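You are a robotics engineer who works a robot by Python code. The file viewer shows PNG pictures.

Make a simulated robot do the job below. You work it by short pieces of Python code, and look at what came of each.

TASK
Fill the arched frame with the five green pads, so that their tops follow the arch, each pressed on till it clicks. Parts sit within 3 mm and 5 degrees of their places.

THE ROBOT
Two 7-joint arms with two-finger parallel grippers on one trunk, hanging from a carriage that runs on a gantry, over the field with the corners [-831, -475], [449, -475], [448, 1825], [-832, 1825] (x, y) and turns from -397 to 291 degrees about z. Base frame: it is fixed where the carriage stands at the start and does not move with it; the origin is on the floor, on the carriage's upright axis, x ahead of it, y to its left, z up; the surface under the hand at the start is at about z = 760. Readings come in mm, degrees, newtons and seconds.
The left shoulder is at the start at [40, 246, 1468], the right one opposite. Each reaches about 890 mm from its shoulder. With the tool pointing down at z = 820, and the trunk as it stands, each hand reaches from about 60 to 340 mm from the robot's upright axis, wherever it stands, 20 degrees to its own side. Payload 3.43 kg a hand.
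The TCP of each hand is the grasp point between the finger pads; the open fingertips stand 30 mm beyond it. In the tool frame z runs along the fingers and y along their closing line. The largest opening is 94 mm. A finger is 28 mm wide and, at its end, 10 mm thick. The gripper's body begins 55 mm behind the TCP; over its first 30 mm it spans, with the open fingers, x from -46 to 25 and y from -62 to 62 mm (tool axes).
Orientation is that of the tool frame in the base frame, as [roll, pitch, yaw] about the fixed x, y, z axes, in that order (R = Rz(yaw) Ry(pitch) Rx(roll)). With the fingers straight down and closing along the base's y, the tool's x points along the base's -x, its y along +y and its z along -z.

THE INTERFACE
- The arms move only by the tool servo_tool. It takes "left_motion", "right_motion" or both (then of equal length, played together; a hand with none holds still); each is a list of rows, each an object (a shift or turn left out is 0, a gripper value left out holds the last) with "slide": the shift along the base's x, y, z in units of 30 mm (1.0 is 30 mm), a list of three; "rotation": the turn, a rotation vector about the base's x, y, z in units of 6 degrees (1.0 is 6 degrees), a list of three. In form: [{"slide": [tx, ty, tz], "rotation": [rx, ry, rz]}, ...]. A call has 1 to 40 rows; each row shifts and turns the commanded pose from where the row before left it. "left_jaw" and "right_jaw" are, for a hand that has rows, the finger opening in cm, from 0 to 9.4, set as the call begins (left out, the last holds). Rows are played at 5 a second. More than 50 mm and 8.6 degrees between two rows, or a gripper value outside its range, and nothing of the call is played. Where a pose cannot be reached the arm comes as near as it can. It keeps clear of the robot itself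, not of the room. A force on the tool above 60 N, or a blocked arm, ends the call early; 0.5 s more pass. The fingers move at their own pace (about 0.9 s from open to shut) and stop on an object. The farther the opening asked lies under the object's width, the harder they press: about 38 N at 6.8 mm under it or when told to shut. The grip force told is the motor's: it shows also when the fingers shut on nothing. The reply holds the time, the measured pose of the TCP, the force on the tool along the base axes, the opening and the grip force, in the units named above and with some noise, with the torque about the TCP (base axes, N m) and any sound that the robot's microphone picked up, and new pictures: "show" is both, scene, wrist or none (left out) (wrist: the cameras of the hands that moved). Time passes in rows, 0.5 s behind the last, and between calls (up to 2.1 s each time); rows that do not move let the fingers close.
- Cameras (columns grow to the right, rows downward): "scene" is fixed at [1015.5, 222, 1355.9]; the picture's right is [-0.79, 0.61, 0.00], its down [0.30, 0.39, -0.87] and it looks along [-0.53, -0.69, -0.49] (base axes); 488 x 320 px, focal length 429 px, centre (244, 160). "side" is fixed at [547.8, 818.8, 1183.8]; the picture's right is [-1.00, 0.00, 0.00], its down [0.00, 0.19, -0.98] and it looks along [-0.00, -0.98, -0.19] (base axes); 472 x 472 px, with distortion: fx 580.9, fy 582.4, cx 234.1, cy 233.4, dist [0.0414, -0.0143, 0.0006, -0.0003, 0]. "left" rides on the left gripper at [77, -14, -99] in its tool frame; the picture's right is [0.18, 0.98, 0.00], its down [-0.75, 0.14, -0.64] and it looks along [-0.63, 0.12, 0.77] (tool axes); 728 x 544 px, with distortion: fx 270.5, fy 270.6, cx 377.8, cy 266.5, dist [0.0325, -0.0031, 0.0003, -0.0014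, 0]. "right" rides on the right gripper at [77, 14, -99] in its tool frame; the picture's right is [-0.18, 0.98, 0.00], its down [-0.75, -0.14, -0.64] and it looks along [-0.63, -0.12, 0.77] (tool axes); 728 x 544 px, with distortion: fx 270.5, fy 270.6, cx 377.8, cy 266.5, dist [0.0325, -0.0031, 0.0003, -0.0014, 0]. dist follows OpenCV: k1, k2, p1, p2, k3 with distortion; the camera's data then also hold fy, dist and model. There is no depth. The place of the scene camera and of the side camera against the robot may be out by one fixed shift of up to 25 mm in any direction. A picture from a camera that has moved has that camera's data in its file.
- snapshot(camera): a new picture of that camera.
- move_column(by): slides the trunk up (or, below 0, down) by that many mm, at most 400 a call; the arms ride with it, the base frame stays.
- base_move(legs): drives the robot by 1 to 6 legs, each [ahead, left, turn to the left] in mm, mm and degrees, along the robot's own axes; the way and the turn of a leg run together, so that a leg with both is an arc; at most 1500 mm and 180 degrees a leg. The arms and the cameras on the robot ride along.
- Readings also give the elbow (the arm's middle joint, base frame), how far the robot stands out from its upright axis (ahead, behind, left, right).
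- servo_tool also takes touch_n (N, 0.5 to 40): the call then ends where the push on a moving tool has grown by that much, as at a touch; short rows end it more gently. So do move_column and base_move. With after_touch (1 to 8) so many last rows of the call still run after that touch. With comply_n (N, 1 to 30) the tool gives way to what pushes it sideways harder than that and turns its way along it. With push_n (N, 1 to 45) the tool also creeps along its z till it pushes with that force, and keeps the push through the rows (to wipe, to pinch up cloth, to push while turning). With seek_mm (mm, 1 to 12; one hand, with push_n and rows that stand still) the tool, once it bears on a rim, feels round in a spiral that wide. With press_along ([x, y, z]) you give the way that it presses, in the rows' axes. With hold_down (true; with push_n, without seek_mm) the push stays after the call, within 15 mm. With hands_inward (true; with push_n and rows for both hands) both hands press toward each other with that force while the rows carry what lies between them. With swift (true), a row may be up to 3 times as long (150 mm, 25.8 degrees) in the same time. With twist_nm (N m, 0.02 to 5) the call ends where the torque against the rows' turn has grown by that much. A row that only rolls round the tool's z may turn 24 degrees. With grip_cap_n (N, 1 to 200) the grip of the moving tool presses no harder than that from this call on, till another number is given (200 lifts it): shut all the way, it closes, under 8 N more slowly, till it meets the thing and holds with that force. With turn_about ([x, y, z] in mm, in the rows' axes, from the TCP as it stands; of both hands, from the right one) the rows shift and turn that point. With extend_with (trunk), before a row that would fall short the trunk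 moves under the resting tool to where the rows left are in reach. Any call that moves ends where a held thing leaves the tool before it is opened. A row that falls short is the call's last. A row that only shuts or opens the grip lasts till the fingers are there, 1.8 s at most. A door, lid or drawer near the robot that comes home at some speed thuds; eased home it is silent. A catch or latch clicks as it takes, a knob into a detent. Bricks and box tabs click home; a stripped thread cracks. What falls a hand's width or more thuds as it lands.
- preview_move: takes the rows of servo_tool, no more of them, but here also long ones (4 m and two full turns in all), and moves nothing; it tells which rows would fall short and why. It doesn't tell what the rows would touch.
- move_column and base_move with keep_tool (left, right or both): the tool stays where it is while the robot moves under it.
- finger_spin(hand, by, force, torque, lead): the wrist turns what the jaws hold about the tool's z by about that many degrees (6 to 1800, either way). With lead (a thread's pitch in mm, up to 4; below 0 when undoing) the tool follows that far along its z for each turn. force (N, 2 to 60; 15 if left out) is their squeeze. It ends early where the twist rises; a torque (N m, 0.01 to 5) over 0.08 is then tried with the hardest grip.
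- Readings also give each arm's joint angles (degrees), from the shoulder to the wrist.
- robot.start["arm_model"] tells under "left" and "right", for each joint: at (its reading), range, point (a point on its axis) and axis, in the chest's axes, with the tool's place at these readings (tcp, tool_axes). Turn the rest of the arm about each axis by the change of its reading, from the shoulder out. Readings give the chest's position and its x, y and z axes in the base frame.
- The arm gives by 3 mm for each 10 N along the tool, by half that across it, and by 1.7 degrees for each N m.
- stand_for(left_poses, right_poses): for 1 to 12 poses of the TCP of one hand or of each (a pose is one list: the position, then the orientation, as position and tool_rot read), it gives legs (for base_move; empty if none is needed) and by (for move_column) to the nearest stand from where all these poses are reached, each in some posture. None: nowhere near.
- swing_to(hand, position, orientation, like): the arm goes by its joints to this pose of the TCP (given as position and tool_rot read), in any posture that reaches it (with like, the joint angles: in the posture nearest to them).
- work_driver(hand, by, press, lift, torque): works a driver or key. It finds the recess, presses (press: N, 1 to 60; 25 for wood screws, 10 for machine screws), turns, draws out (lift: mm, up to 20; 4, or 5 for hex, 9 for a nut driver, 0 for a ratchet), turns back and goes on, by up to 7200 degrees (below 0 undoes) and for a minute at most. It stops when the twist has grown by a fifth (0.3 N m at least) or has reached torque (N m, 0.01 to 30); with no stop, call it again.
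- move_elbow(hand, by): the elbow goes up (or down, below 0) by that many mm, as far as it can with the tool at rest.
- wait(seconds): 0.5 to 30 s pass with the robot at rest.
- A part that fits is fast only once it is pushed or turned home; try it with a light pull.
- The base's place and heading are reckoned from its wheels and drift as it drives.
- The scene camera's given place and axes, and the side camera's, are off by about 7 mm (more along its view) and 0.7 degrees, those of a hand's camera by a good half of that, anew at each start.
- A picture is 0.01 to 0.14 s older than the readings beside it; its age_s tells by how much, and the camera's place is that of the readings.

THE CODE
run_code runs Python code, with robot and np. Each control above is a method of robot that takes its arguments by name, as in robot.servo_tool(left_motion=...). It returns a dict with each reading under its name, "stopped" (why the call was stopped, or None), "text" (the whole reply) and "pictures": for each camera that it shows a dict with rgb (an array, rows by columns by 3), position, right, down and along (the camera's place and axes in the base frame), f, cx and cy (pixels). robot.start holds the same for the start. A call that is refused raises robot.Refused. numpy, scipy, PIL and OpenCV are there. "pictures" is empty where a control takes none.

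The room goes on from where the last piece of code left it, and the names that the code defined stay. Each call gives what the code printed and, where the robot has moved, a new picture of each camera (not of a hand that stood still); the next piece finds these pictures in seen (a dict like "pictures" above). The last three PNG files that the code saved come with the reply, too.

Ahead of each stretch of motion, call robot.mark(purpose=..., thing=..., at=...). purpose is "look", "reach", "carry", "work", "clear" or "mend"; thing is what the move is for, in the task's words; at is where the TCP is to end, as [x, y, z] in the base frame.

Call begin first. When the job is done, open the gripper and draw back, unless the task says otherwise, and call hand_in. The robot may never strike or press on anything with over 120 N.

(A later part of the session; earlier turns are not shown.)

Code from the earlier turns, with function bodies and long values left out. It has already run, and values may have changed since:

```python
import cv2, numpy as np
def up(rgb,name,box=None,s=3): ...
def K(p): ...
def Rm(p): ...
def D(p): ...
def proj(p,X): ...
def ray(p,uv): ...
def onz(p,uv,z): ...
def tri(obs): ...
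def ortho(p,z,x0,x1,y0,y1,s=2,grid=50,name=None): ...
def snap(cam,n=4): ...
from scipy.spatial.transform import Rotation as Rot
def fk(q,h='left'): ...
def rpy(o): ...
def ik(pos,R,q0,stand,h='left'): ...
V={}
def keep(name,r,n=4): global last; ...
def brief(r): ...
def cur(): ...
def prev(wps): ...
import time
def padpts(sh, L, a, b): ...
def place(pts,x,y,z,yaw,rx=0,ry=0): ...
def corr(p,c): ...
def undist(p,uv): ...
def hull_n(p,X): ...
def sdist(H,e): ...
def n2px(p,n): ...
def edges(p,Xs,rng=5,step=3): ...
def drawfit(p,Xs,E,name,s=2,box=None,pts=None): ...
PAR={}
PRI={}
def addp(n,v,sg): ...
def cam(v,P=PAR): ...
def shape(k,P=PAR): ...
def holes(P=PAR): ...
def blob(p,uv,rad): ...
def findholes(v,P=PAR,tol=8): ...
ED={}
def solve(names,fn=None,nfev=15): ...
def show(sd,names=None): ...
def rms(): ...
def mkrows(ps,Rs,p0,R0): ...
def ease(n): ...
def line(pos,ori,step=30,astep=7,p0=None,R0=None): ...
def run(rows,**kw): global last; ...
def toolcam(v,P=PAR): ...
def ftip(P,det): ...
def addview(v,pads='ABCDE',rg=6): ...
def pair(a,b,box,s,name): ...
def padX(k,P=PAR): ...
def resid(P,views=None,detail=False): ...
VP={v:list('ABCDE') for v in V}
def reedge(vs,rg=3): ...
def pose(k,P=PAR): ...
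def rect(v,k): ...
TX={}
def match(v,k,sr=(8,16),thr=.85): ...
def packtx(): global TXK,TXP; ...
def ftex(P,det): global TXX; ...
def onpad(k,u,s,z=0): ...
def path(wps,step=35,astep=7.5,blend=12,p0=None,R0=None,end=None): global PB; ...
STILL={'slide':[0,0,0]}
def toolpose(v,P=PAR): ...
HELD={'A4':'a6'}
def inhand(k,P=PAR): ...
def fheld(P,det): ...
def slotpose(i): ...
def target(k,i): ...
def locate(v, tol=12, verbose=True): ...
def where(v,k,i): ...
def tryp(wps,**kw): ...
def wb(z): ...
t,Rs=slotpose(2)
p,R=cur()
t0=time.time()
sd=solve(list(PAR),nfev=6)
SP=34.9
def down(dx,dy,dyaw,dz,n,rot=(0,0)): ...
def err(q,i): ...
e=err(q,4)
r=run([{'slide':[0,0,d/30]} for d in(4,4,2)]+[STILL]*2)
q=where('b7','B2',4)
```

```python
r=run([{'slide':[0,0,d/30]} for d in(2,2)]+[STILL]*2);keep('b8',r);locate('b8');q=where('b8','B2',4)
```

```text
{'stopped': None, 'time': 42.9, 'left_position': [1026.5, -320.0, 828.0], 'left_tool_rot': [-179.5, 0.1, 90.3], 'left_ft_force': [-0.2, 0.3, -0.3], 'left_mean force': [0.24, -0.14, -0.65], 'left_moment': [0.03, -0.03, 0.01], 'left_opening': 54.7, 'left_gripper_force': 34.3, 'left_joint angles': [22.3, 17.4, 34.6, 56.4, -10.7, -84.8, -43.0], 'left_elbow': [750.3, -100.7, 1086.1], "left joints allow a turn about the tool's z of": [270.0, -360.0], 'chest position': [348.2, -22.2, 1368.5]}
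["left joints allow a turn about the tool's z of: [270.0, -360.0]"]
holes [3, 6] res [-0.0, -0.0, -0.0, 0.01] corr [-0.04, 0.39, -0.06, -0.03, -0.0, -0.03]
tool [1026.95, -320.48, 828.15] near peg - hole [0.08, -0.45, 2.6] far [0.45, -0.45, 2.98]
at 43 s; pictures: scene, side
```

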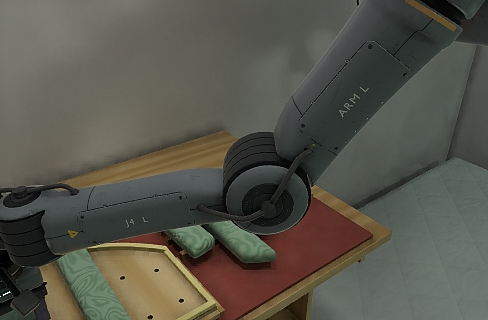

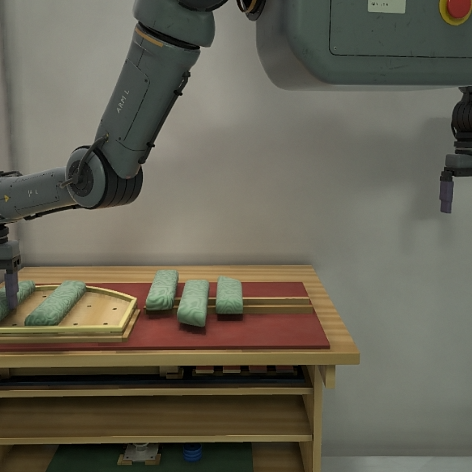

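```python
def fitpad(v,k,q0,sg=(3,3,3,1,1.5,1),others=(),sr=(12,24),extra=()):
    global TXP
    addp('p'+k,q0,sg);VP[v]=[k]+list(others)
    for w in extra: VP[w]=VP[v]
    def f(P):
        X=padX(k,P);return np.concatenate([sdist(hull_n(cam(w,P),X),ED[w][k])*V[w]['f']/1.2 for w in (v,)+tuple(extra) if k in ED[w]]+[ftex(P,{})])
    for rg,s_ in((8,sr),(4,(8,16))):
        m_=match(v,k,s_);packtx();reedge([v],rg);reedge(extra,3);sd=solve(['p'+k],f)
    print(k,m_,np.round(PAR['p'+k],2).tolist(),'+-',np.round(sd['p'+k],2).tolist());return PAR['p'+k]
robot.mark(purpose="mend",thing="green pad for the far end place",at=[1026.5,-320.3,829])
r=run([STILL],left_jaw=6.0);keep('b9',r);locate('b9');fitpad('b9','B4',q,others=['A7']);
```

```text
{'stopped': None, 'time': 43.7, 'left_position': [1026.7, -320.1, 828.2], 'left_tool_rot': [-179.4, 0.0, 90.5], 'left_ft_force': [0.7, -0.3, 0.7], 'left_mean force': [-0.28, -0.24, -0.64], 'left_moment': [-0.02, 0.0, -0.03], 'left_opening': 59.6, 'left_gripper_force': 0.1, 'left_joint angles': [22.3, 17.4, 34.6, 56.4, -10.7, -84.8, -42.9], 'left_elbow': [750.3, -100.7, 1086.1], "left joints allow a turn about the tool's z of": [270.0, -360.0], 'chest position': [348.3, -22.1, 1368.6]}
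["left joints allow a turn about the tool's z of: [270.0, -360.0]"]
holes [3, 6] res [-0.0, -0.0, 0.0, 0.01] corr [-0.03, 0.36, -0.02, -0.02, 0.01, -0.04]
B4 (8, [-0.2, -0.2]) [1025.98, -222.26, 784.78, 0.26, -0.0, 0.0] +- [0.29, 0.49, 1.27, 0.12, 0.71, 0.61]
at 44 s; pictures: scene, left, side
```

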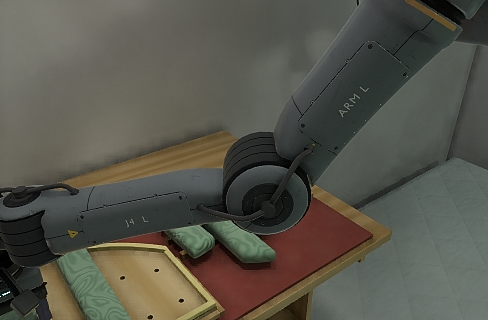

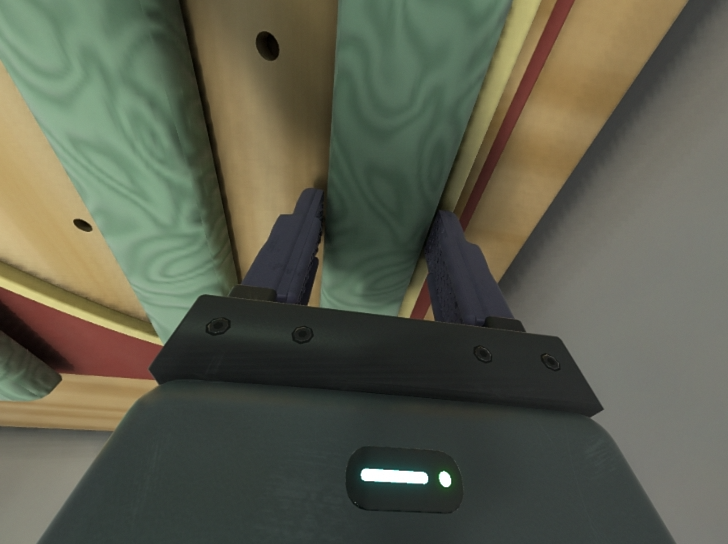

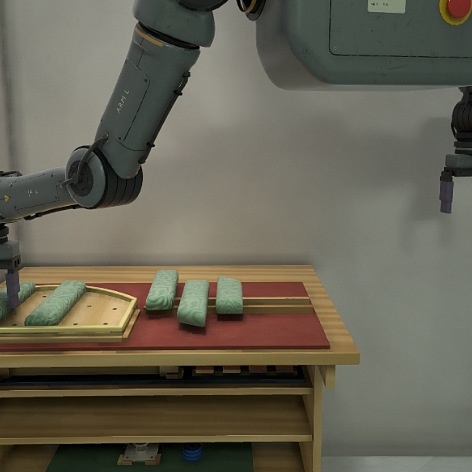

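```python
r=run([{'slide':[0,-.5/30,1.6/30],'rotation':[0,-.3/6,-.2/6]}])
r=run([STILL]+[{'slide':[0,0,d/30]} for d in(5,8,5)]+[STILL],left_jaw=4.4);keep('b10',r);locate('b10')
q=where('b10','B2',4);q[2]-=3.3;q=fitpad('b10','B5',q,others=['A7']);HELD['B5']='b10';print(inhand('B5')[0],err(q,4))
```

```text
{'stopped': None, 'time': 44.4, 'left_position': [1025.1, -320.9, 829.3], 'left_tool_rot': [-179.9, 0.0, 89.9], 'left_ft_force': [-0.2, 0.2, 0.4], 'left_moment': [0.02, 0.01, 0.0], 'left_opening': 59.6, 'left_gripper_force': 0.0, 'left_joint angles': [22.0, 17.4, 34.3, 57.1, -10.8, -84.7, -42.9], 'left_elbow': [747.8, -102.4, 1081.9], "left joints allow a turn about the tool's z of": [270.0, -360.0], 'chest position': [348.2, -22.1, 1368.6]}
["left joints allow a turn about the tool's z of: [270.0, -360.0]"]
{'stopped': None, 'time': 46.0, 'left_position': [1025.9, -321.4, 848.5], 'left_tool_rot': [-179.9, -0.1, 89.9], 'left_ft_force': [0.3, 0.2, -1.1], 'left_moment': [0.02, -0.02, -0.01], 'left_opening': 54.7, 'left_gripper_force': 38.1, 'left_joint angles': [21.6, 16.8, 35.0, 61.1, -11.3, -88.1, -42.8], 'left_elbow': [745.8, -98.8, 1081.1], "left joints allow a turn about the tool's z of": [210.0, -360.0], 'chest position': [348.2, -22.1, 1368.6]}
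["left joints allow a turn about the tool's z of: [210.0, -360.0]"]
holes [3, 6] res [0.0, -0.02, 0.01, 0.03] corr [0.77, 0.19, 0.12, -0.02, 0.09, -0.04]
tool [1026.68, -320.53, 848.34] near peg - hole [0.58, -0.4, 22.95] far [0.23, -0.4, 23.0]
B5 (8, [-0.2, -0.2]) [1026.64, -221.65, 803.63, 0.15, 0.37, -0.09] +- [0.19, 0.32, 0.78, 0.11, 0.53, 0.5]
[ -0.1 -98.6  45.3] [[ 0.2 -0.3 19.6]
 [ 0.5 -0.3 18.8]]
at 46 s; pictures: scene, left, side
```

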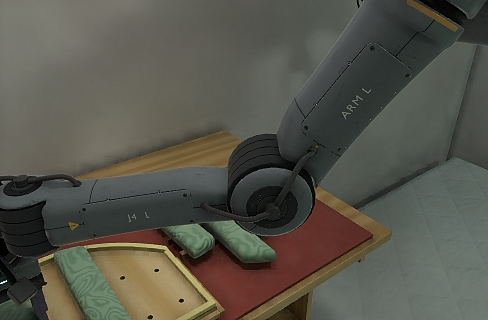

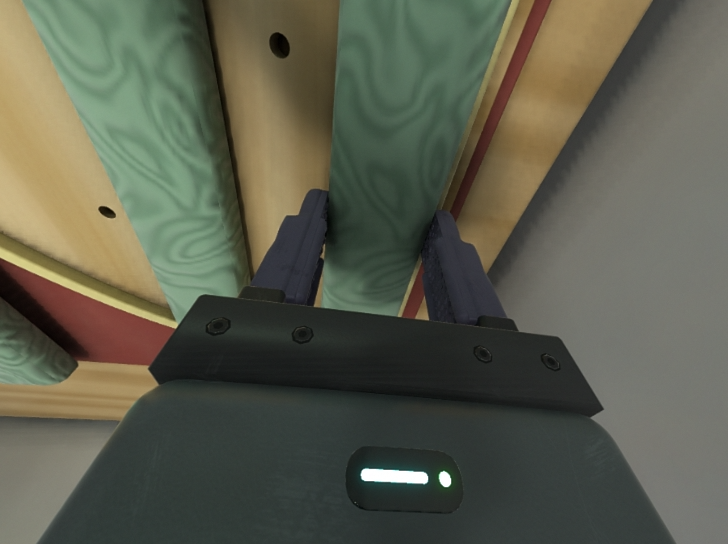

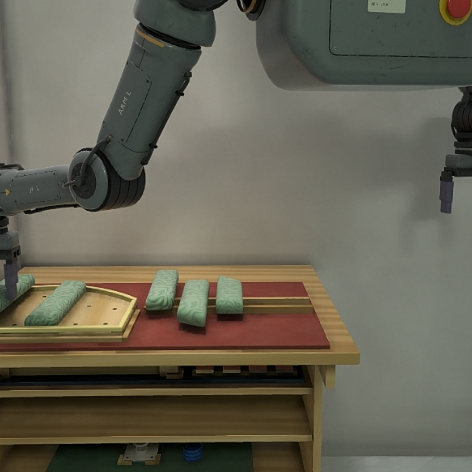

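```python
robot.mark(purpose="work",thing="green pad for the far end place",at=[1026.3,-321,828.5])
r=run(down(-.2,.2,0,18,5),touch_n=5)
r=run([{'slide':[-.6/30,.3/30,0]}]*2+[STILL]*5,push_n=30);keep('b11',r);locate('b11');q=where('b11','B5',4);fitpad('b11','B6',q,others=['A7']);
```

```text
{'stopped': None, 'time': 47.3, 'left_position': [1025.4, -320.4, 830.4], 'left_tool_rot': [-179.9, 0.1, 89.9], 'left_ft_force': [-0.6, -0.4, 0.4], 'left_moment': [-0.02, 0.01, -0.02], 'left_opening': 54.7, 'left_gripper_force': 37.7, 'left_joint angles': [22.0, 17.4, 34.5, 57.2, -11.0, -84.7, -42.8], 'left_elbow': [746.0, -98.7, 1082.7], "left joints allow a turn about the tool's z of": [270.0, -360.0], 'chest position': [348.2, -22.2, 1368.6]}
["left joints allow a turn about the tool's z of: [270.0, -360.0]"]
{'stopped': None, 'time': 48.9, 'left_position': [1024.4, -321.8, 828.4], 'left_tool_rot': [179.9, 0.2, 89.9], 'left_ft_force': [-12.3, 5.5, 29.0], 'left_mean force': [-12.64, 6.83, 29.43], 'left_moment': [0.08, 0.28, 0.03], 'left_opening': 54.7, 'left_gripper_force': 37.8, 'left_joint angles': [21.9, 17.3, 34.4, 57.1, -11.1, -84.4, -42.7], 'left_elbow': [749.9, -97.4, 1079.7], "left joints allow a turn about the tool's z of": [270.0, -360.0], 'chest position': [348.5, -22.1, 1368.6]}
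["left joints allow a turn about the tool's z of: [270.0, -360.0]", 'heard: snap']
holes [3, 6] res [0.01, -0.02, 0.0, 0.03] corr [0.53, 0.1, -0.32, -0.01, 0.04, -0.04]
tool [1026.39, -321.04, 828.62] near peg - hole [-0.08, -1.03, -0.41] far [0.23, -1.03, -0.57]
B6 (8, [-0.2, -0.2]) [1026.39, -222.38, 783.26, 0.09, -0.06, -0.13] +- [0.29, 0.48, 1.27, 0.13, 0.71, 0.62]
at 49 s; pictures: scene, left, side
```

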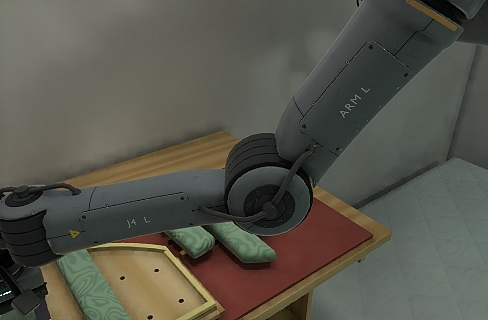

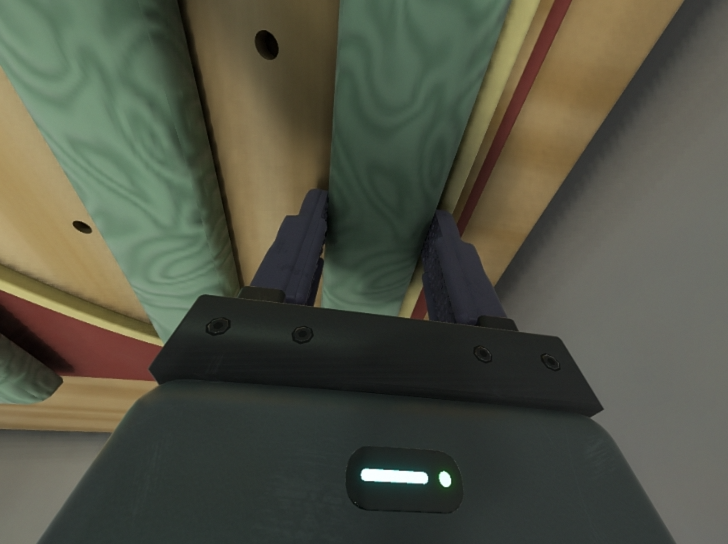

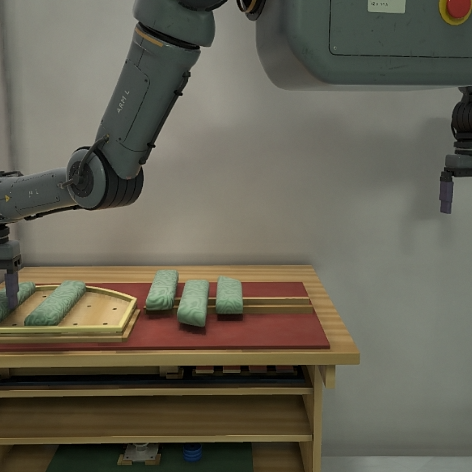

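```python
robot.mark(purpose="work",thing="green pad in the far end place",at=[1026,-321,830])
r=run([{'slide':[.4/30,-.2/30,d/30]} for d in(5.5,5.5,3.5)]+[STILL]*2);keep('b12',r);locate('b12');q=where('b12','B5',4);fitpad('b12','B7',q,others=['A7']);
```

```text
{'stopped': None, 'time': 50.0, 'left_position': [1026.1, -320.5, 828.7], 'left_tool_rot': [179.8, 0.1, 90.1], 'left_ft_force': [1.3, -2.5, -5.8], 'left_mean force': [1.09, -2.38, -6.47], 'left_moment': [-0.13, -0.12, 0.01], 'left_opening': 54.7, 'left_gripper_force': 38.1, 'left_joint angles': [21.7, 17.3, 34.4, 57.5, -11.1, -84.6, -42.5], 'left_elbow': [745.5, -99.8, 1081.2], "left joints allow a turn about the tool's z of": [270.0, -360.0], 'chest position': [348.0, -22.3, 1368.4]}
["left joints allow a turn about the tool's z of: [270.0, -360.0]"]
holes [3, 6] res [0.01, 0.01, -0.02, -0.01] corr [0.27, 0.44, 0.34, -0.04, -0.04, 0.04]
tool [1026.29, -320.95, 828.72] near peg - hole [-0.14, -0.98, -0.36] far [0.21, -0.98, -0.41]
B7 (8, [-0.2, -0.2]) [1026.41, -222.33, 783.26, 0.09, -0.13, -0.25] +- [0.28, 0.48, 1.26, 0.13, 0.71, 0.63]
at 50 s; pictures: scene, side
```

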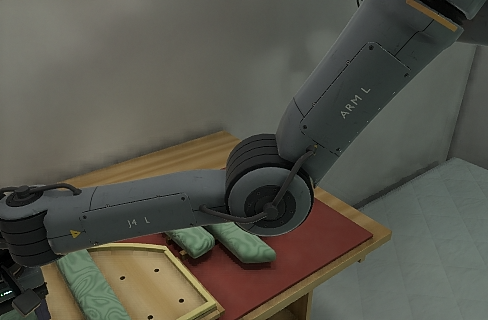

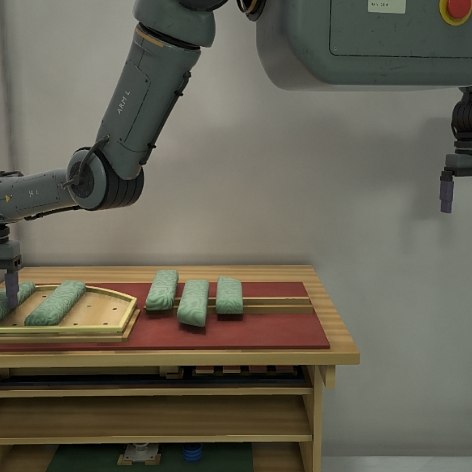

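```python
def drop(keys):
    for n in keys:
        PAR.pop('p'+n,None);HELD.pop(n,None)
        for a in TX:
            for vk in list(TX[a]):
                if vk[1]==n:TX[a].pop(vk)
        for v in list(VP):
            if n in VP[v]: VP.pop(v);ED.pop(v,None)
    packtx()
drop(['B3','B4','B6'])
p,R=cur();robot.mark(purpose="clear",thing="green pad in the far end place",at=[1026,-321,862])
r=run([STILL]+line((1026,-321,862),None,step=24,p0=p+[0,0,2.5],R0=R),left_jaw=6.4);keep('c0',r)
g=onpad('C',0,SP+45);print(g)
rows,ok=tryp([((800,-372,865),90),((g[0],g[1],862),90.02)],step=42,astep=8.4,blend=10)
if ok:
    robot.mark(purpose="reach",thing="green pad for the near end place",at=[float(g[0]),float(g[1]),828.4])
    r=run(rows+[STILL]);keep('c1',r)
    addp('v_c1',[0]*6,[.8,.8,.8,.12,.12,.12]);VP['c1']=list('CDE');print([match('c1',k,(12,40)) for k in 'C'])
    drawfit(cam('c1'),{k:padX(k) for k in VP['c1']},None,'a.png',2,(200,0,728,400))
```

```text
{'stopped': None, 'time': 52.3, 'left_position': [1025.3, -321.9, 863.0], 'left_tool_rot': [179.8, 0.1, 90.1], 'left_ft_force': [0.1, -0.8, 0.2], 'left_moment': [-0.01, 0.01, 0.0], 'left_opening': 63.6, 'left_gripper_force': 0.0, 'left_joint angles': [21.3, 16.2, 35.8, 64.2, -12.1, -90.5, -42.4], 'left_elbow': [740.0, -101.3, 1078.8], "left joints allow a turn about the tool's z of": [210.0, -360.0], 'chest position': [348.3, -22.2, 1368.5]}
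["left joints allow a turn about the tool's z of: [210.0, -360.0]"]
[ 555.  -388.   783.1]
14 every row is in reach
{'stopped': None, 'time': 55.5, 'left_position': [557.4, -387.8, 862.1], 'left_tool_rot': [-180.0, -0.1, 90.1], 'left_ft_force': [-0.3, 0.0, -0.4], 'left_moment': [0.0, 0.02, 0.02], 'left_opening': 63.6, 'left_gripper_force': 0.0, 'left_joint angles': [0.6, 0.0, -21.8, 97.7, 1.5, -98.4, 4.7], 'left_elbow': [592.8, -30.3, 1029.7], "left joints allow a turn about the tool's z of": [150.0, -220.0], 'chest position': [348.2, -22.2, 1368.6]}
["left joints allow a turn about the tool's z of: [150.0, -220.0]"]
[(6, [-0.2, -0.1])]
at 56 s; pictures: scene, left, side, a.png
```

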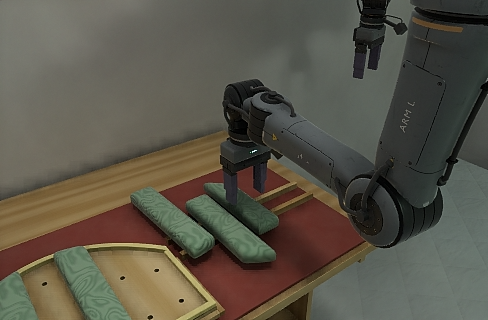

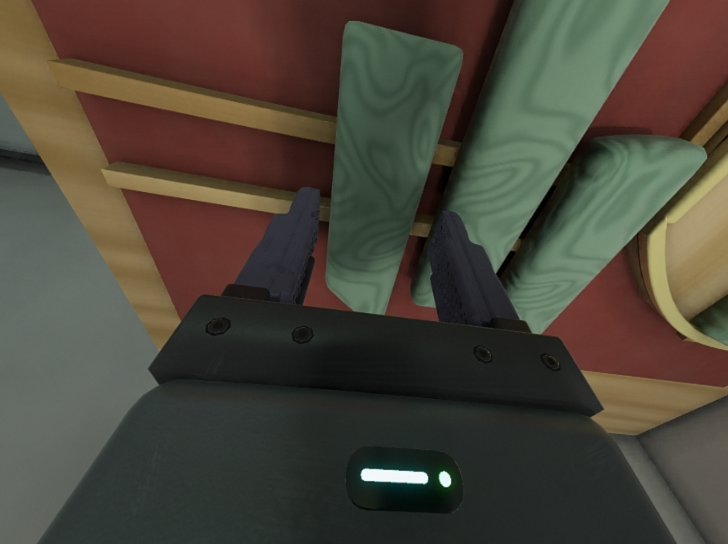

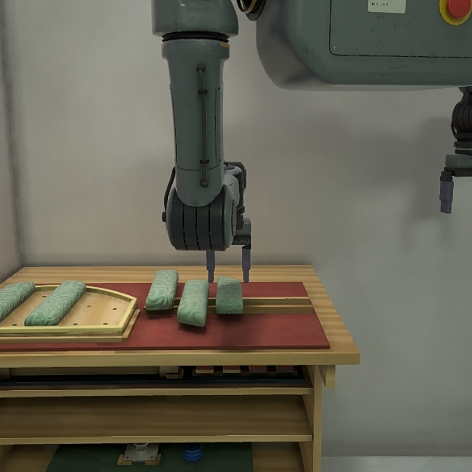

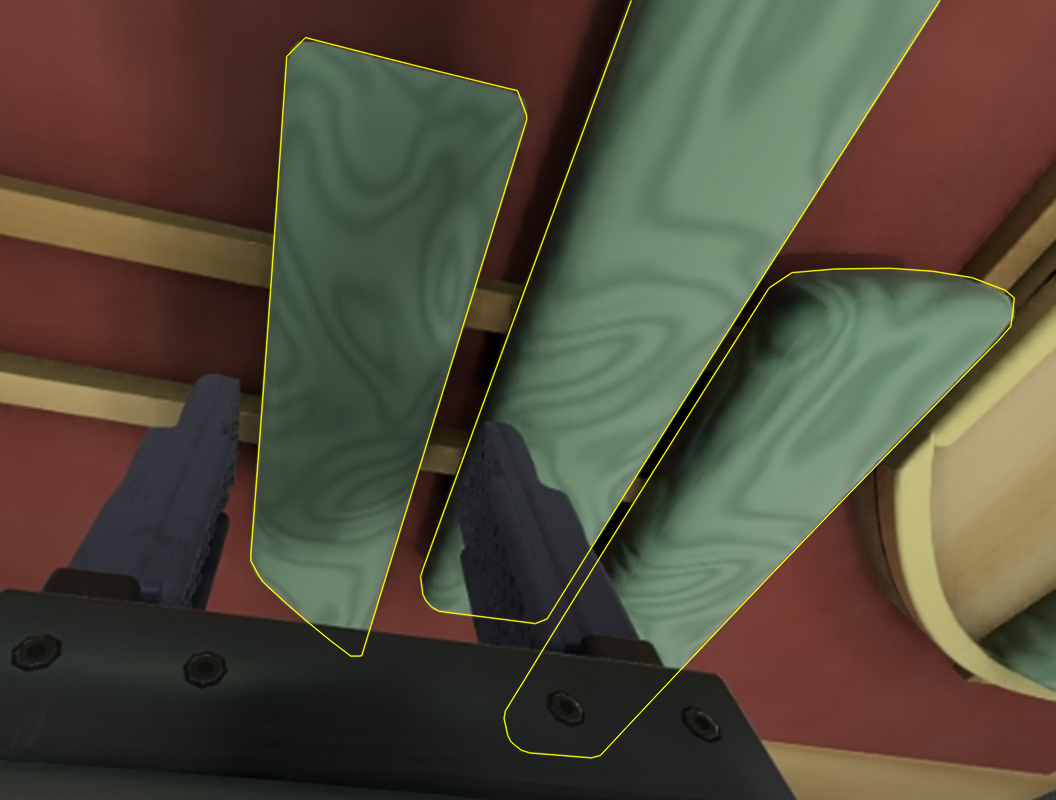

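```python
def soft(pos,yaw,p0=None):
    p,R=cur();p0=p if p0 is None else p0;e=np.array([.2,.55,.82,.95,1.]);rv=Rot.from_matrix(rpy(yaw if np.ndim(yaw) else [180,0,yaw])@R.T).as_rotvec();d=np.array(pos)-p0
    return mkrows([p0+d*[min(1,2*t),min(1,2*t),t] for t in e],[Rot.from_rotvec(rv*min(1,2*t)).as_matrix()@R for t in e],p0,R)
print(toolpose('c1')[0])
r=run(soft((555.2,-388,828.8),90.02,(toolpose('c1')[0]+cur()[0])/2));keep('c2',r);print(toolpose('c2')[0])
if 827.6<r['left_position'][2]<829.8:
    r=run([STILL],left_jaw=4.4);keep('c3',r)
    H=holes();m=(H[0]+H[5])/2;print(m);p,_=cur()
    for z,ym,yw in[(880,-330,90),(880,-330,105),(880,-330,75),(880,-420,90)]:
        print(z,ym,yw,end=' ');tryp([((p[0],p[1],z),90),((720,ym,z),yw),((m[0],m[1],z-4),90),((m[0],m[1],852),89.97)],step=34,astep=8,blend=10)
```

```text
[ 556.3 -387.6  860.3]
{'stopped': None, 'time': 56.9, 'left_position': [553.5, -388.2, 828.3], 'left_tool_rot': [-179.9, -0.1, 90.1], 'left_ft_force': [-0.1, -0.5, 1.1], 'left_moment': [-0.02, -0.01, -0.01], 'left_opening': 63.6, 'left_gripper_force': 0.1, 'left_joint angles': [0.5, -0.2, -21.8, 92.6, 1.5, -93.2, 4.7], 'left_elbow': [591.7, -29.3, 1030.2], "left joints allow a turn about the tool's z of": [240.0, -230.0], 'chest position': [348.3, -22.1, 1368.6]}
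["left joints allow a turn about the tool's z of: [240.0, -230.0]"]
[ 554.9 -387.9  827.9]
{'stopped': None, 'time': 57.7, 'left_position': [553.6, -388.1, 828.2], 'left_tool_rot': [-179.9, -0.1, 90.1], 'left_ft_force': [0.0, 0.2, -0.4], 'left_mean force': [-0.05, 0.14, 0.08], 'left_moment': [-0.02, 0.05, 0.02], 'left_opening': 54.3, 'left_gripper_force': 37.7, 'left_joint angles': [0.5, -0.2, -21.9, 92.6, 1.5, -93.2, 4.7], 'left_elbow': [591.7, -29.3, 1030.2], "left joints allow a turn about the tool's z of": [240.0, -230.0], 'chest position': [348.3, -22.1, 1368.6]}
["left joints allow a turn about the tool's z of: [240.0, -230.0]"]
[ 794.9 -301.3  783.8]
880 -330 90 12 left hand would fall short: row 6, 7, 8, 9, 10 (row 6: the arm would meet the robot's body; short by 29.0 mm and 0.0 degrees; another posture of the arm reaches the last pose; with extend_with the rob
880 -330 105 12 left hand would fall short: row 8, 9, 10 (row 8: the arm would meet the robot's body; short by 11.0 mm and 0.0 degrees; another posture of the arm reaches the last pose; with extend_with the robot loo
880 -330 75 12 left hand would fall short: row 5, 6, 7, 8 (row 5: the arm would meet the robot's body; short by 28.0 mm and 2.0 degrees; another posture of the arm reaches the last pose; with extend_with the robot l
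880 -420 90 13 every row is in reach
at 58 s; pictures: scene, left, side
```

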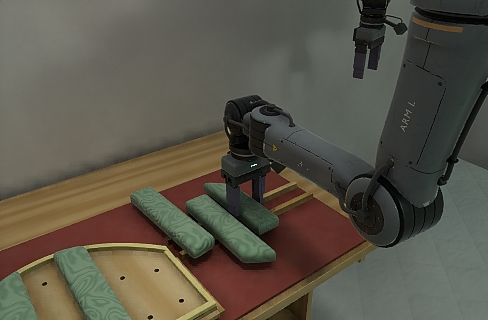

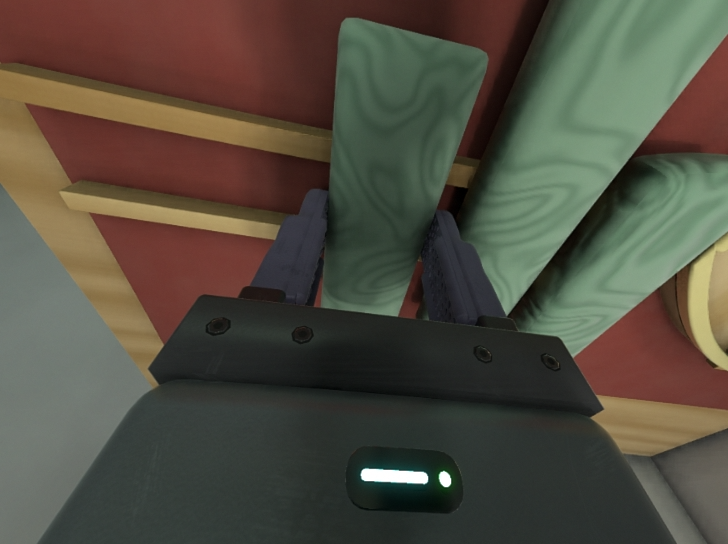

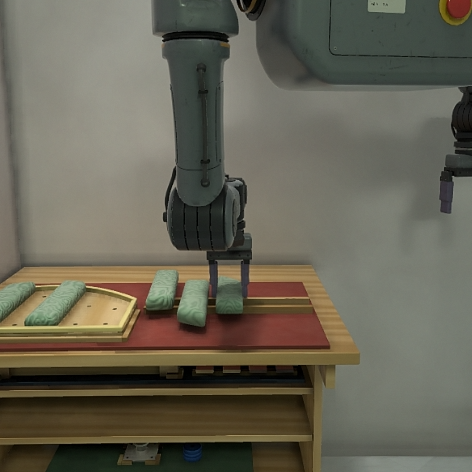

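```python
rows,ok=tryp([((p[0],p[1],880),90),((720,-420,880),90),((m[0],m[1],872),90),((m[0],m[1],852),89.97)],step=34,astep=8,blend=10);print(PB)
if ok:
    robot.mark(purpose="carry",thing="green pad for the near end place",at=[float(m[0]),float(m[1]),828.4])
    r=run(rows+[STILL]);keep('c4',r);V['side6']=snap('side');V['scene6']=snap('scene');locate('c4');p=toolpose('c4')[0]
    q=fitpad('c4','C2',[p[0],p[1]+80,p[2]-45,0,0,0],others=['A7','D','E'],extra=['side6','scene6']);HELD['C2']='c4';print(inhand('C2')[0],err(q,0))
    drawfit(cam('c4'),{k:padX(k) for k in VP['c4']},ED['c4'],'a.png',2,(0,0,728,400),holes())
```

```text
13 every row is in reach
[[ 553.6 -388.1  839.3   90.1]
 [ 553.7 -388.1  861.5   90. ]
 [ 574.2 -392.1  879.9   90. ]
 [ 606.9 -398.3  880.    90. ]
 [ 639.6 -404.6  880.    90. ]
 [ 672.3 -410.8  880.    90. ]
 [ 705.  -416.9  880.    90. ]
 [ 731.5 -401.6  878.8   90. ]
 [ 749.3 -373.5  876.9   90. ]
 [ 767.  -345.4  875.    90. ]
 [ 784.7 -317.4  873.    90. ]
 [ 794.3 -302.2  863.    90. ]
 [ 794.9 -301.3  852.    90. ]]
{'stopped': None, 'time': 60.7, 'left_position': [794.8, -300.9, 853.3], 'left_tool_rot': [-179.9, 0.0, 89.5], 'left_ft_force': [0.1, -1.1, -0.8], 'left_moment': [0.0, 0.0, -0.03], 'left_opening': 54.3, 'left_gripper_force': 37.9, 'left_joint angles': [-3.8, -2.4, 19.6, 101.7, -7.1, -97.5, -28.9], 'left_elbow': [592.6, -1.9, 1033.3], "left joints allow a turn about the tool's z of": [190.0, -260.0], 'chest position': [348.2, -22.2, 1368.6]}
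["left joints allow a turn about the tool's z of: [190.0, -260.0]"]
holes [1, 3] res [0.05, -0.05, -0.03, 0.05] corr [1.22, 0.05, 0.01, 0.0, -0.01, 0.13]
C2 (6, [-0.1, -0.3]) [796.75, -221.25, 807.92, -0.71, 0.0, 0.76] +- [0.23, 0.14, 0.44, 0.11, 0.27, 0.52]
[ -0.3 -79.6  44.9] [[ 1.4  0.  24.2]
 [ 0.3  0.1 24.2]]
at 61 s; pictures: scene, left, side, a.png
```

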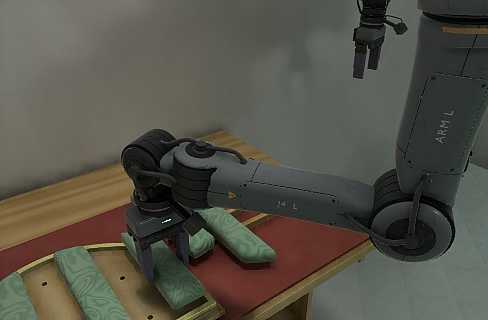

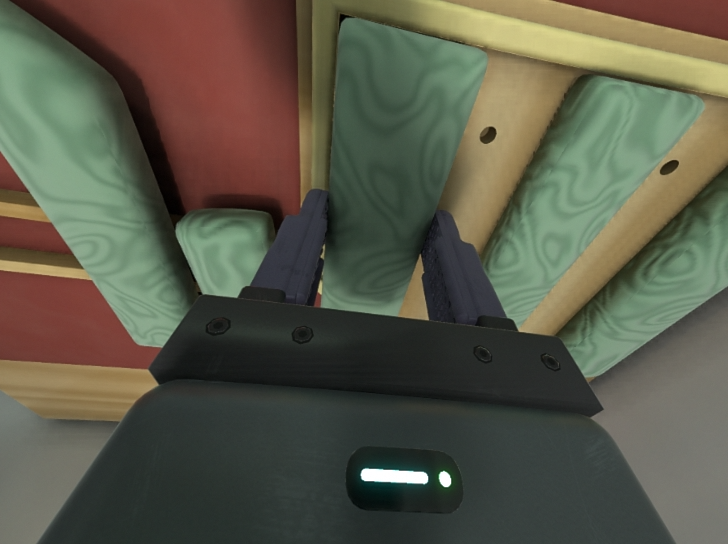

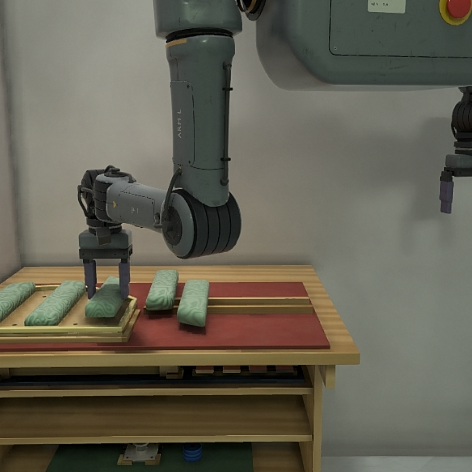

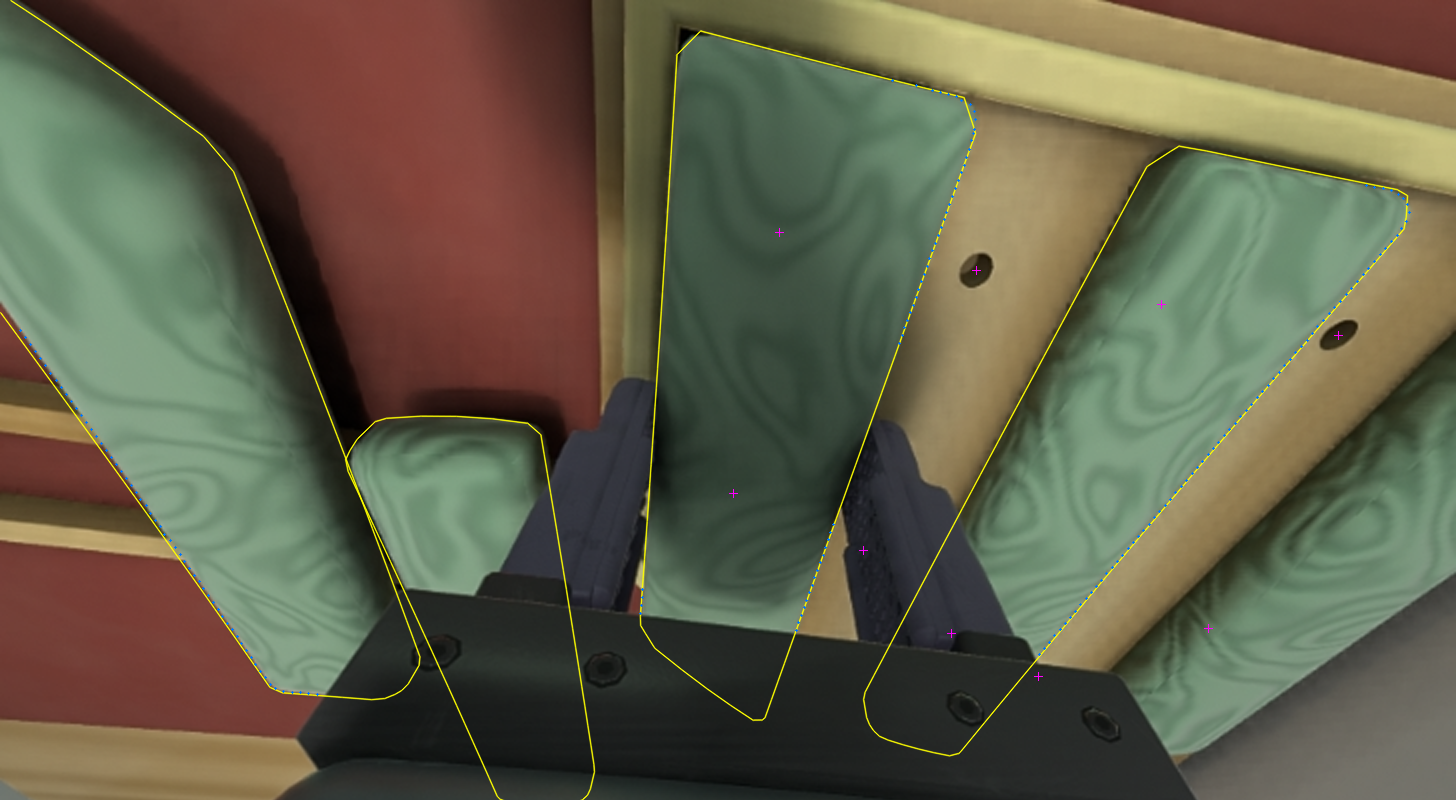

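```python
r=run(down(-1.0,-.3,.55,23,7),touch_n=5);keep('c5',r);locate('c5');q=where('c5','C2',0);e=err(q,0)
if abs(e[:,:2]).max()<1.8 and e[:,2].max()<12:
    robot.mark(purpose="work",thing="green pad for the near end place",at=[795,-301.3,828.3])
    r=run([STILL]*7,push_n=30);keep('c6',r);locate('c6');q=where('c6','C2',0)
    if 'snap' in r['text']:
        r=run([{'slide':[0,0,d/30]} for d in(3.5,3.5,1.5)]+[STILL]*2);keep('c7',r);locate('c7');q=where('c7','C2',0)
```

```text
{'stopped': None, 'time': 62.5, 'left_position': [795.0, -301.2, 830.1], 'left_tool_rot': [-179.8, -0.1, 90.0], 'left_ft_force': [0.3, 0.0, -1.2], 'left_moment': [-0.01, -0.01, 0.0], 'left_opening': 54.3, 'left_gripper_force': 37.8, 'left_joint angles': [-4.1, -2.0, 19.1, 98.2, -6.8, -93.8, -28.1], 'left_elbow': [593.3, 2.1, 1028.8], "left joints allow a turn about the tool's z of": [200.0, -260.0], 'chest position': [348.2, -22.2, 1368.5]}
["left joints allow a turn about the tool's z of: [200.0, -260.0]"]
holes [1] res [-0.0, 0.01] corr [-0.02, 0.38, 0.17, -0.03, -0.01, 0.01]
tool [795.07, -300.91, 829.57] near peg - hole [-0.01, -0.02, 0.88] far [-0.2, -0.02, 0.96]
{'stopped': None, 'time': 64.1, 'left_position': [793.6, -301.3, 829.3], 'left_tool_rot': [-179.8, -0.1, 90.0], 'left_ft_force': [-9.3, 5.0, 30.4], 'left_mean force': [-7.06, 5.2, 24.26], 'left_moment': [0.13, 0.15, 0.3], 'left_opening': 54.3, 'left_gripper_force': 36.6, 'left_joint angles': [-4.1, -1.9, 19.0, 97.8, -6.8, -93.6, -28.0], 'left_elbow': [596.9, 2.7, 1030.3], "left joints allow a turn about the tool's z of": [210.0, -270.0], 'chest position': [348.4, -22.0, 1368.6]}
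["left joints allow a turn about the tool's z of: [210.0, -270.0]", 'heard: snap']
holes [1] res [0.01, 0.01] corr [0.5, 0.57, 0.01, -0.03, 0.03, 0.03]
tool [794.17, -301.13, 829.01] near peg - hole [-0.92, -0.19, 0.37] far [-1.15, -0.19, 0.34]
{'stopped': None, 'time': 65.2, 'left_position': [793.6, -301.3, 829.3], 'left_tool_rot': [-179.8, -0.1, 90.0], 'left_ft_force': [-3.7, -0.1, 3.4], 'left_mean force': [-3.24, 1.19, 3.48], 'left_moment': [0.08, -0.1, 0.08], 'left_opening': 54.3, 'left_gripper_force': 38.5, 'left_joint angles': [-4.1, -2.0, 19.1, 97.9, -6.8, -93.6, -28.0], 'left_elbow': [597.0, 3.0, 1029.6], "left joints allow a turn about the tool's z of": [200.0, -270.0], 'chest position': [348.0, -22.2, 1368.5]}
["left joints allow a turn about the tool's z of: [200.0, -270.0]"]
holes [1] res [0.01, 0.01] corr [0.52, 0.62, 0.02, -0.03, 0.03, 0.03]
tool [794.19, -301.13, 829.07] near peg - hole [-0.93, -0.21, 0.41] far [-1.13, -0.21, 0.43]
at 65 s; pictures: scene, left, side
```

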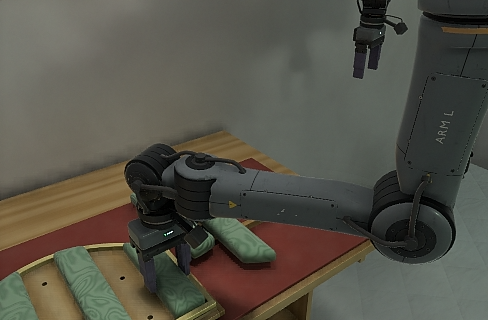

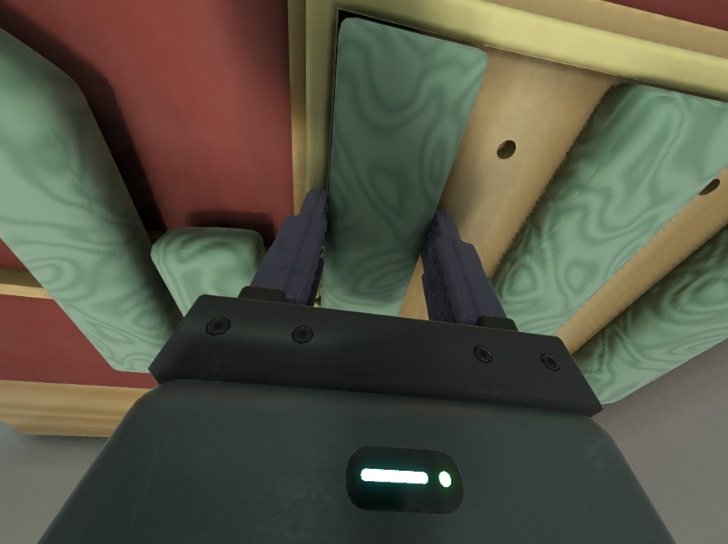

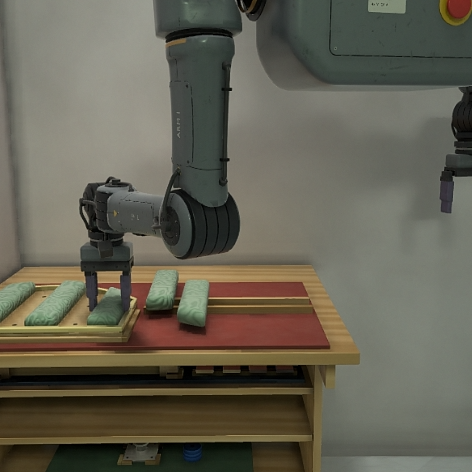

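```python
r=run([{'slide':[0,0,3/30]}]+[STILL]*2);keep('c8',r);locate('c8');q=where('c8','C2',0)
V['side7']=snap('side');V['scene7']=snap('scene');fitpad('c8','C3',q,others=['A7','B7','D','E'],extra=['side7','scene7']);
```

```text
{'stopped': None, 'time': 65.9, 'left_position': [793.6, -301.0, 829.3], 'left_tool_rot': [-179.8, -0.1, 89.9], 'left_ft_force': [-0.7, -2.7, -3.3], 'left_mean force': [-0.11, -1.59, -3.33], 'left_moment': [-0.02, 0.17, 0.17], 'left_opening': 54.3, 'left_gripper_force': 37.6, 'left_joint angles': [-4.2, -1.9, 19.1, 98.0, -6.9, -93.6, -28.1], 'left_elbow': [596.7, -0.9, 1025.0], "left joints allow a turn about the tool's z of": [200.0, -260.0], 'chest position': [348.1, -22.3, 1368.5]}
["left joints allow a turn about the tool's z of: [200.0, -260.0]"]
holes [1] res [0.01, 0.01] corr [0.33, 0.69, 0.14, -0.04, 0.01, 0.03]
tool [794.08, -301.02, 829.04] near peg - hole [-0.95, -0.1, 0.38] far [-1.28, -0.1, 0.4]
C3 (6, [-0.2, -0.3]) [794.12, -221.36, 784.11, -0.17, 0.18, 0.78] +- [0.25, 0.15, 0.51, 0.14, 0.3, 0.53]
at 66 s; pictures: scene, side
```

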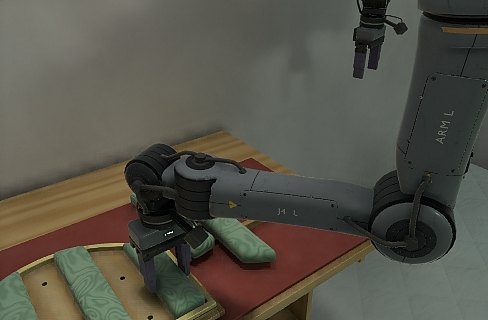

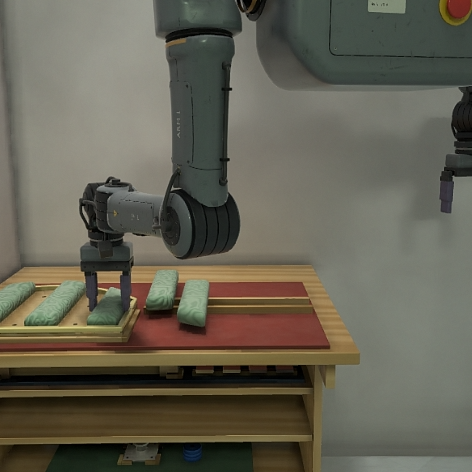

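```python
p,R=cur();robot.mark(purpose="clear",thing="green pad in the near end place",at=[794,-301,858])
r=run([STILL]+line((794,-301,858),None,step=24,p0=p+[0,0,1.2],R0=R),left_jaw=6.4);keep('d0',r)
g=onpad('D',0,SP+55);print(g)
rows,ok=tryp([((740,-335,861),90),((g[0],g[1],862),90.07)],step=42,astep=8.4,blend=10)
if ok:
    robot.mark(purpose="reach",thing="green pad for the second place",at=[float(g[0]),float(g[1]),829.6])
    r=run(rows+[STILL]);keep('d1',r)
    addp('v_d1',[0]*6,[.8,.8,.8,.12,.12,.12]);VP['d1']=['D','E','C3','A7','B7']
    drawfit(cam('d1'),{k:padX(k) for k in VP['d1']},None,'a.png',2,(200,0,728,400))
```

```text
{'stopped': None, 'time': 67.7, 'left_position': [792.5, -300.8, 857.2], 'left_tool_rot': [-179.9, 0.0, 90.5], 'left_ft_force': [0.7, -0.3, -0.4], 'left_moment': [0.01, 0.01, -0.01], 'left_opening': 64.3, 'left_gripper_force': 0.0, 'left_joint angles': [-4.1, -2.5, 19.5, 102.5, -6.8, -97.9, -28.1], 'left_elbow': [593.9, -0.5, 1028.0], "left joints allow a turn about the tool's z of": [190.0, -250.0], 'chest position': [348.2, -22.1, 1368.5]}
["left joints allow a turn about the tool's z of: [190.0, -250.0]"]
[ 629.  -386.9  783.1]
7 every row is in reach
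{'stopped': None, 'time': 69.5, 'left_position': [630.6, -388.6, 862.4], 'left_tool_rot': [180.0, 0.0, 89.9], 'left_ft_force': [0.3, 0.3, -0.7], 'left_moment': [-0.05, -0.02, -0.05], 'left_opening': 64.3, 'left_gripper_force': 0.0, 'left_joint angles': [0.3, -0.3, -10.1, 98.0, -1.3, -98.5, -4.4], 'left_elbow': [598.3, -27.8, 1029.7], "left joints allow a turn about the tool's z of": [160.0, -230.0], 'chest position': [348.2, -22.2, 1368.6]}
["left joints allow a turn about the tool's z of: [160.0, -230.0]"]
at 70 s; pictures: scene, left, side, a.png
```

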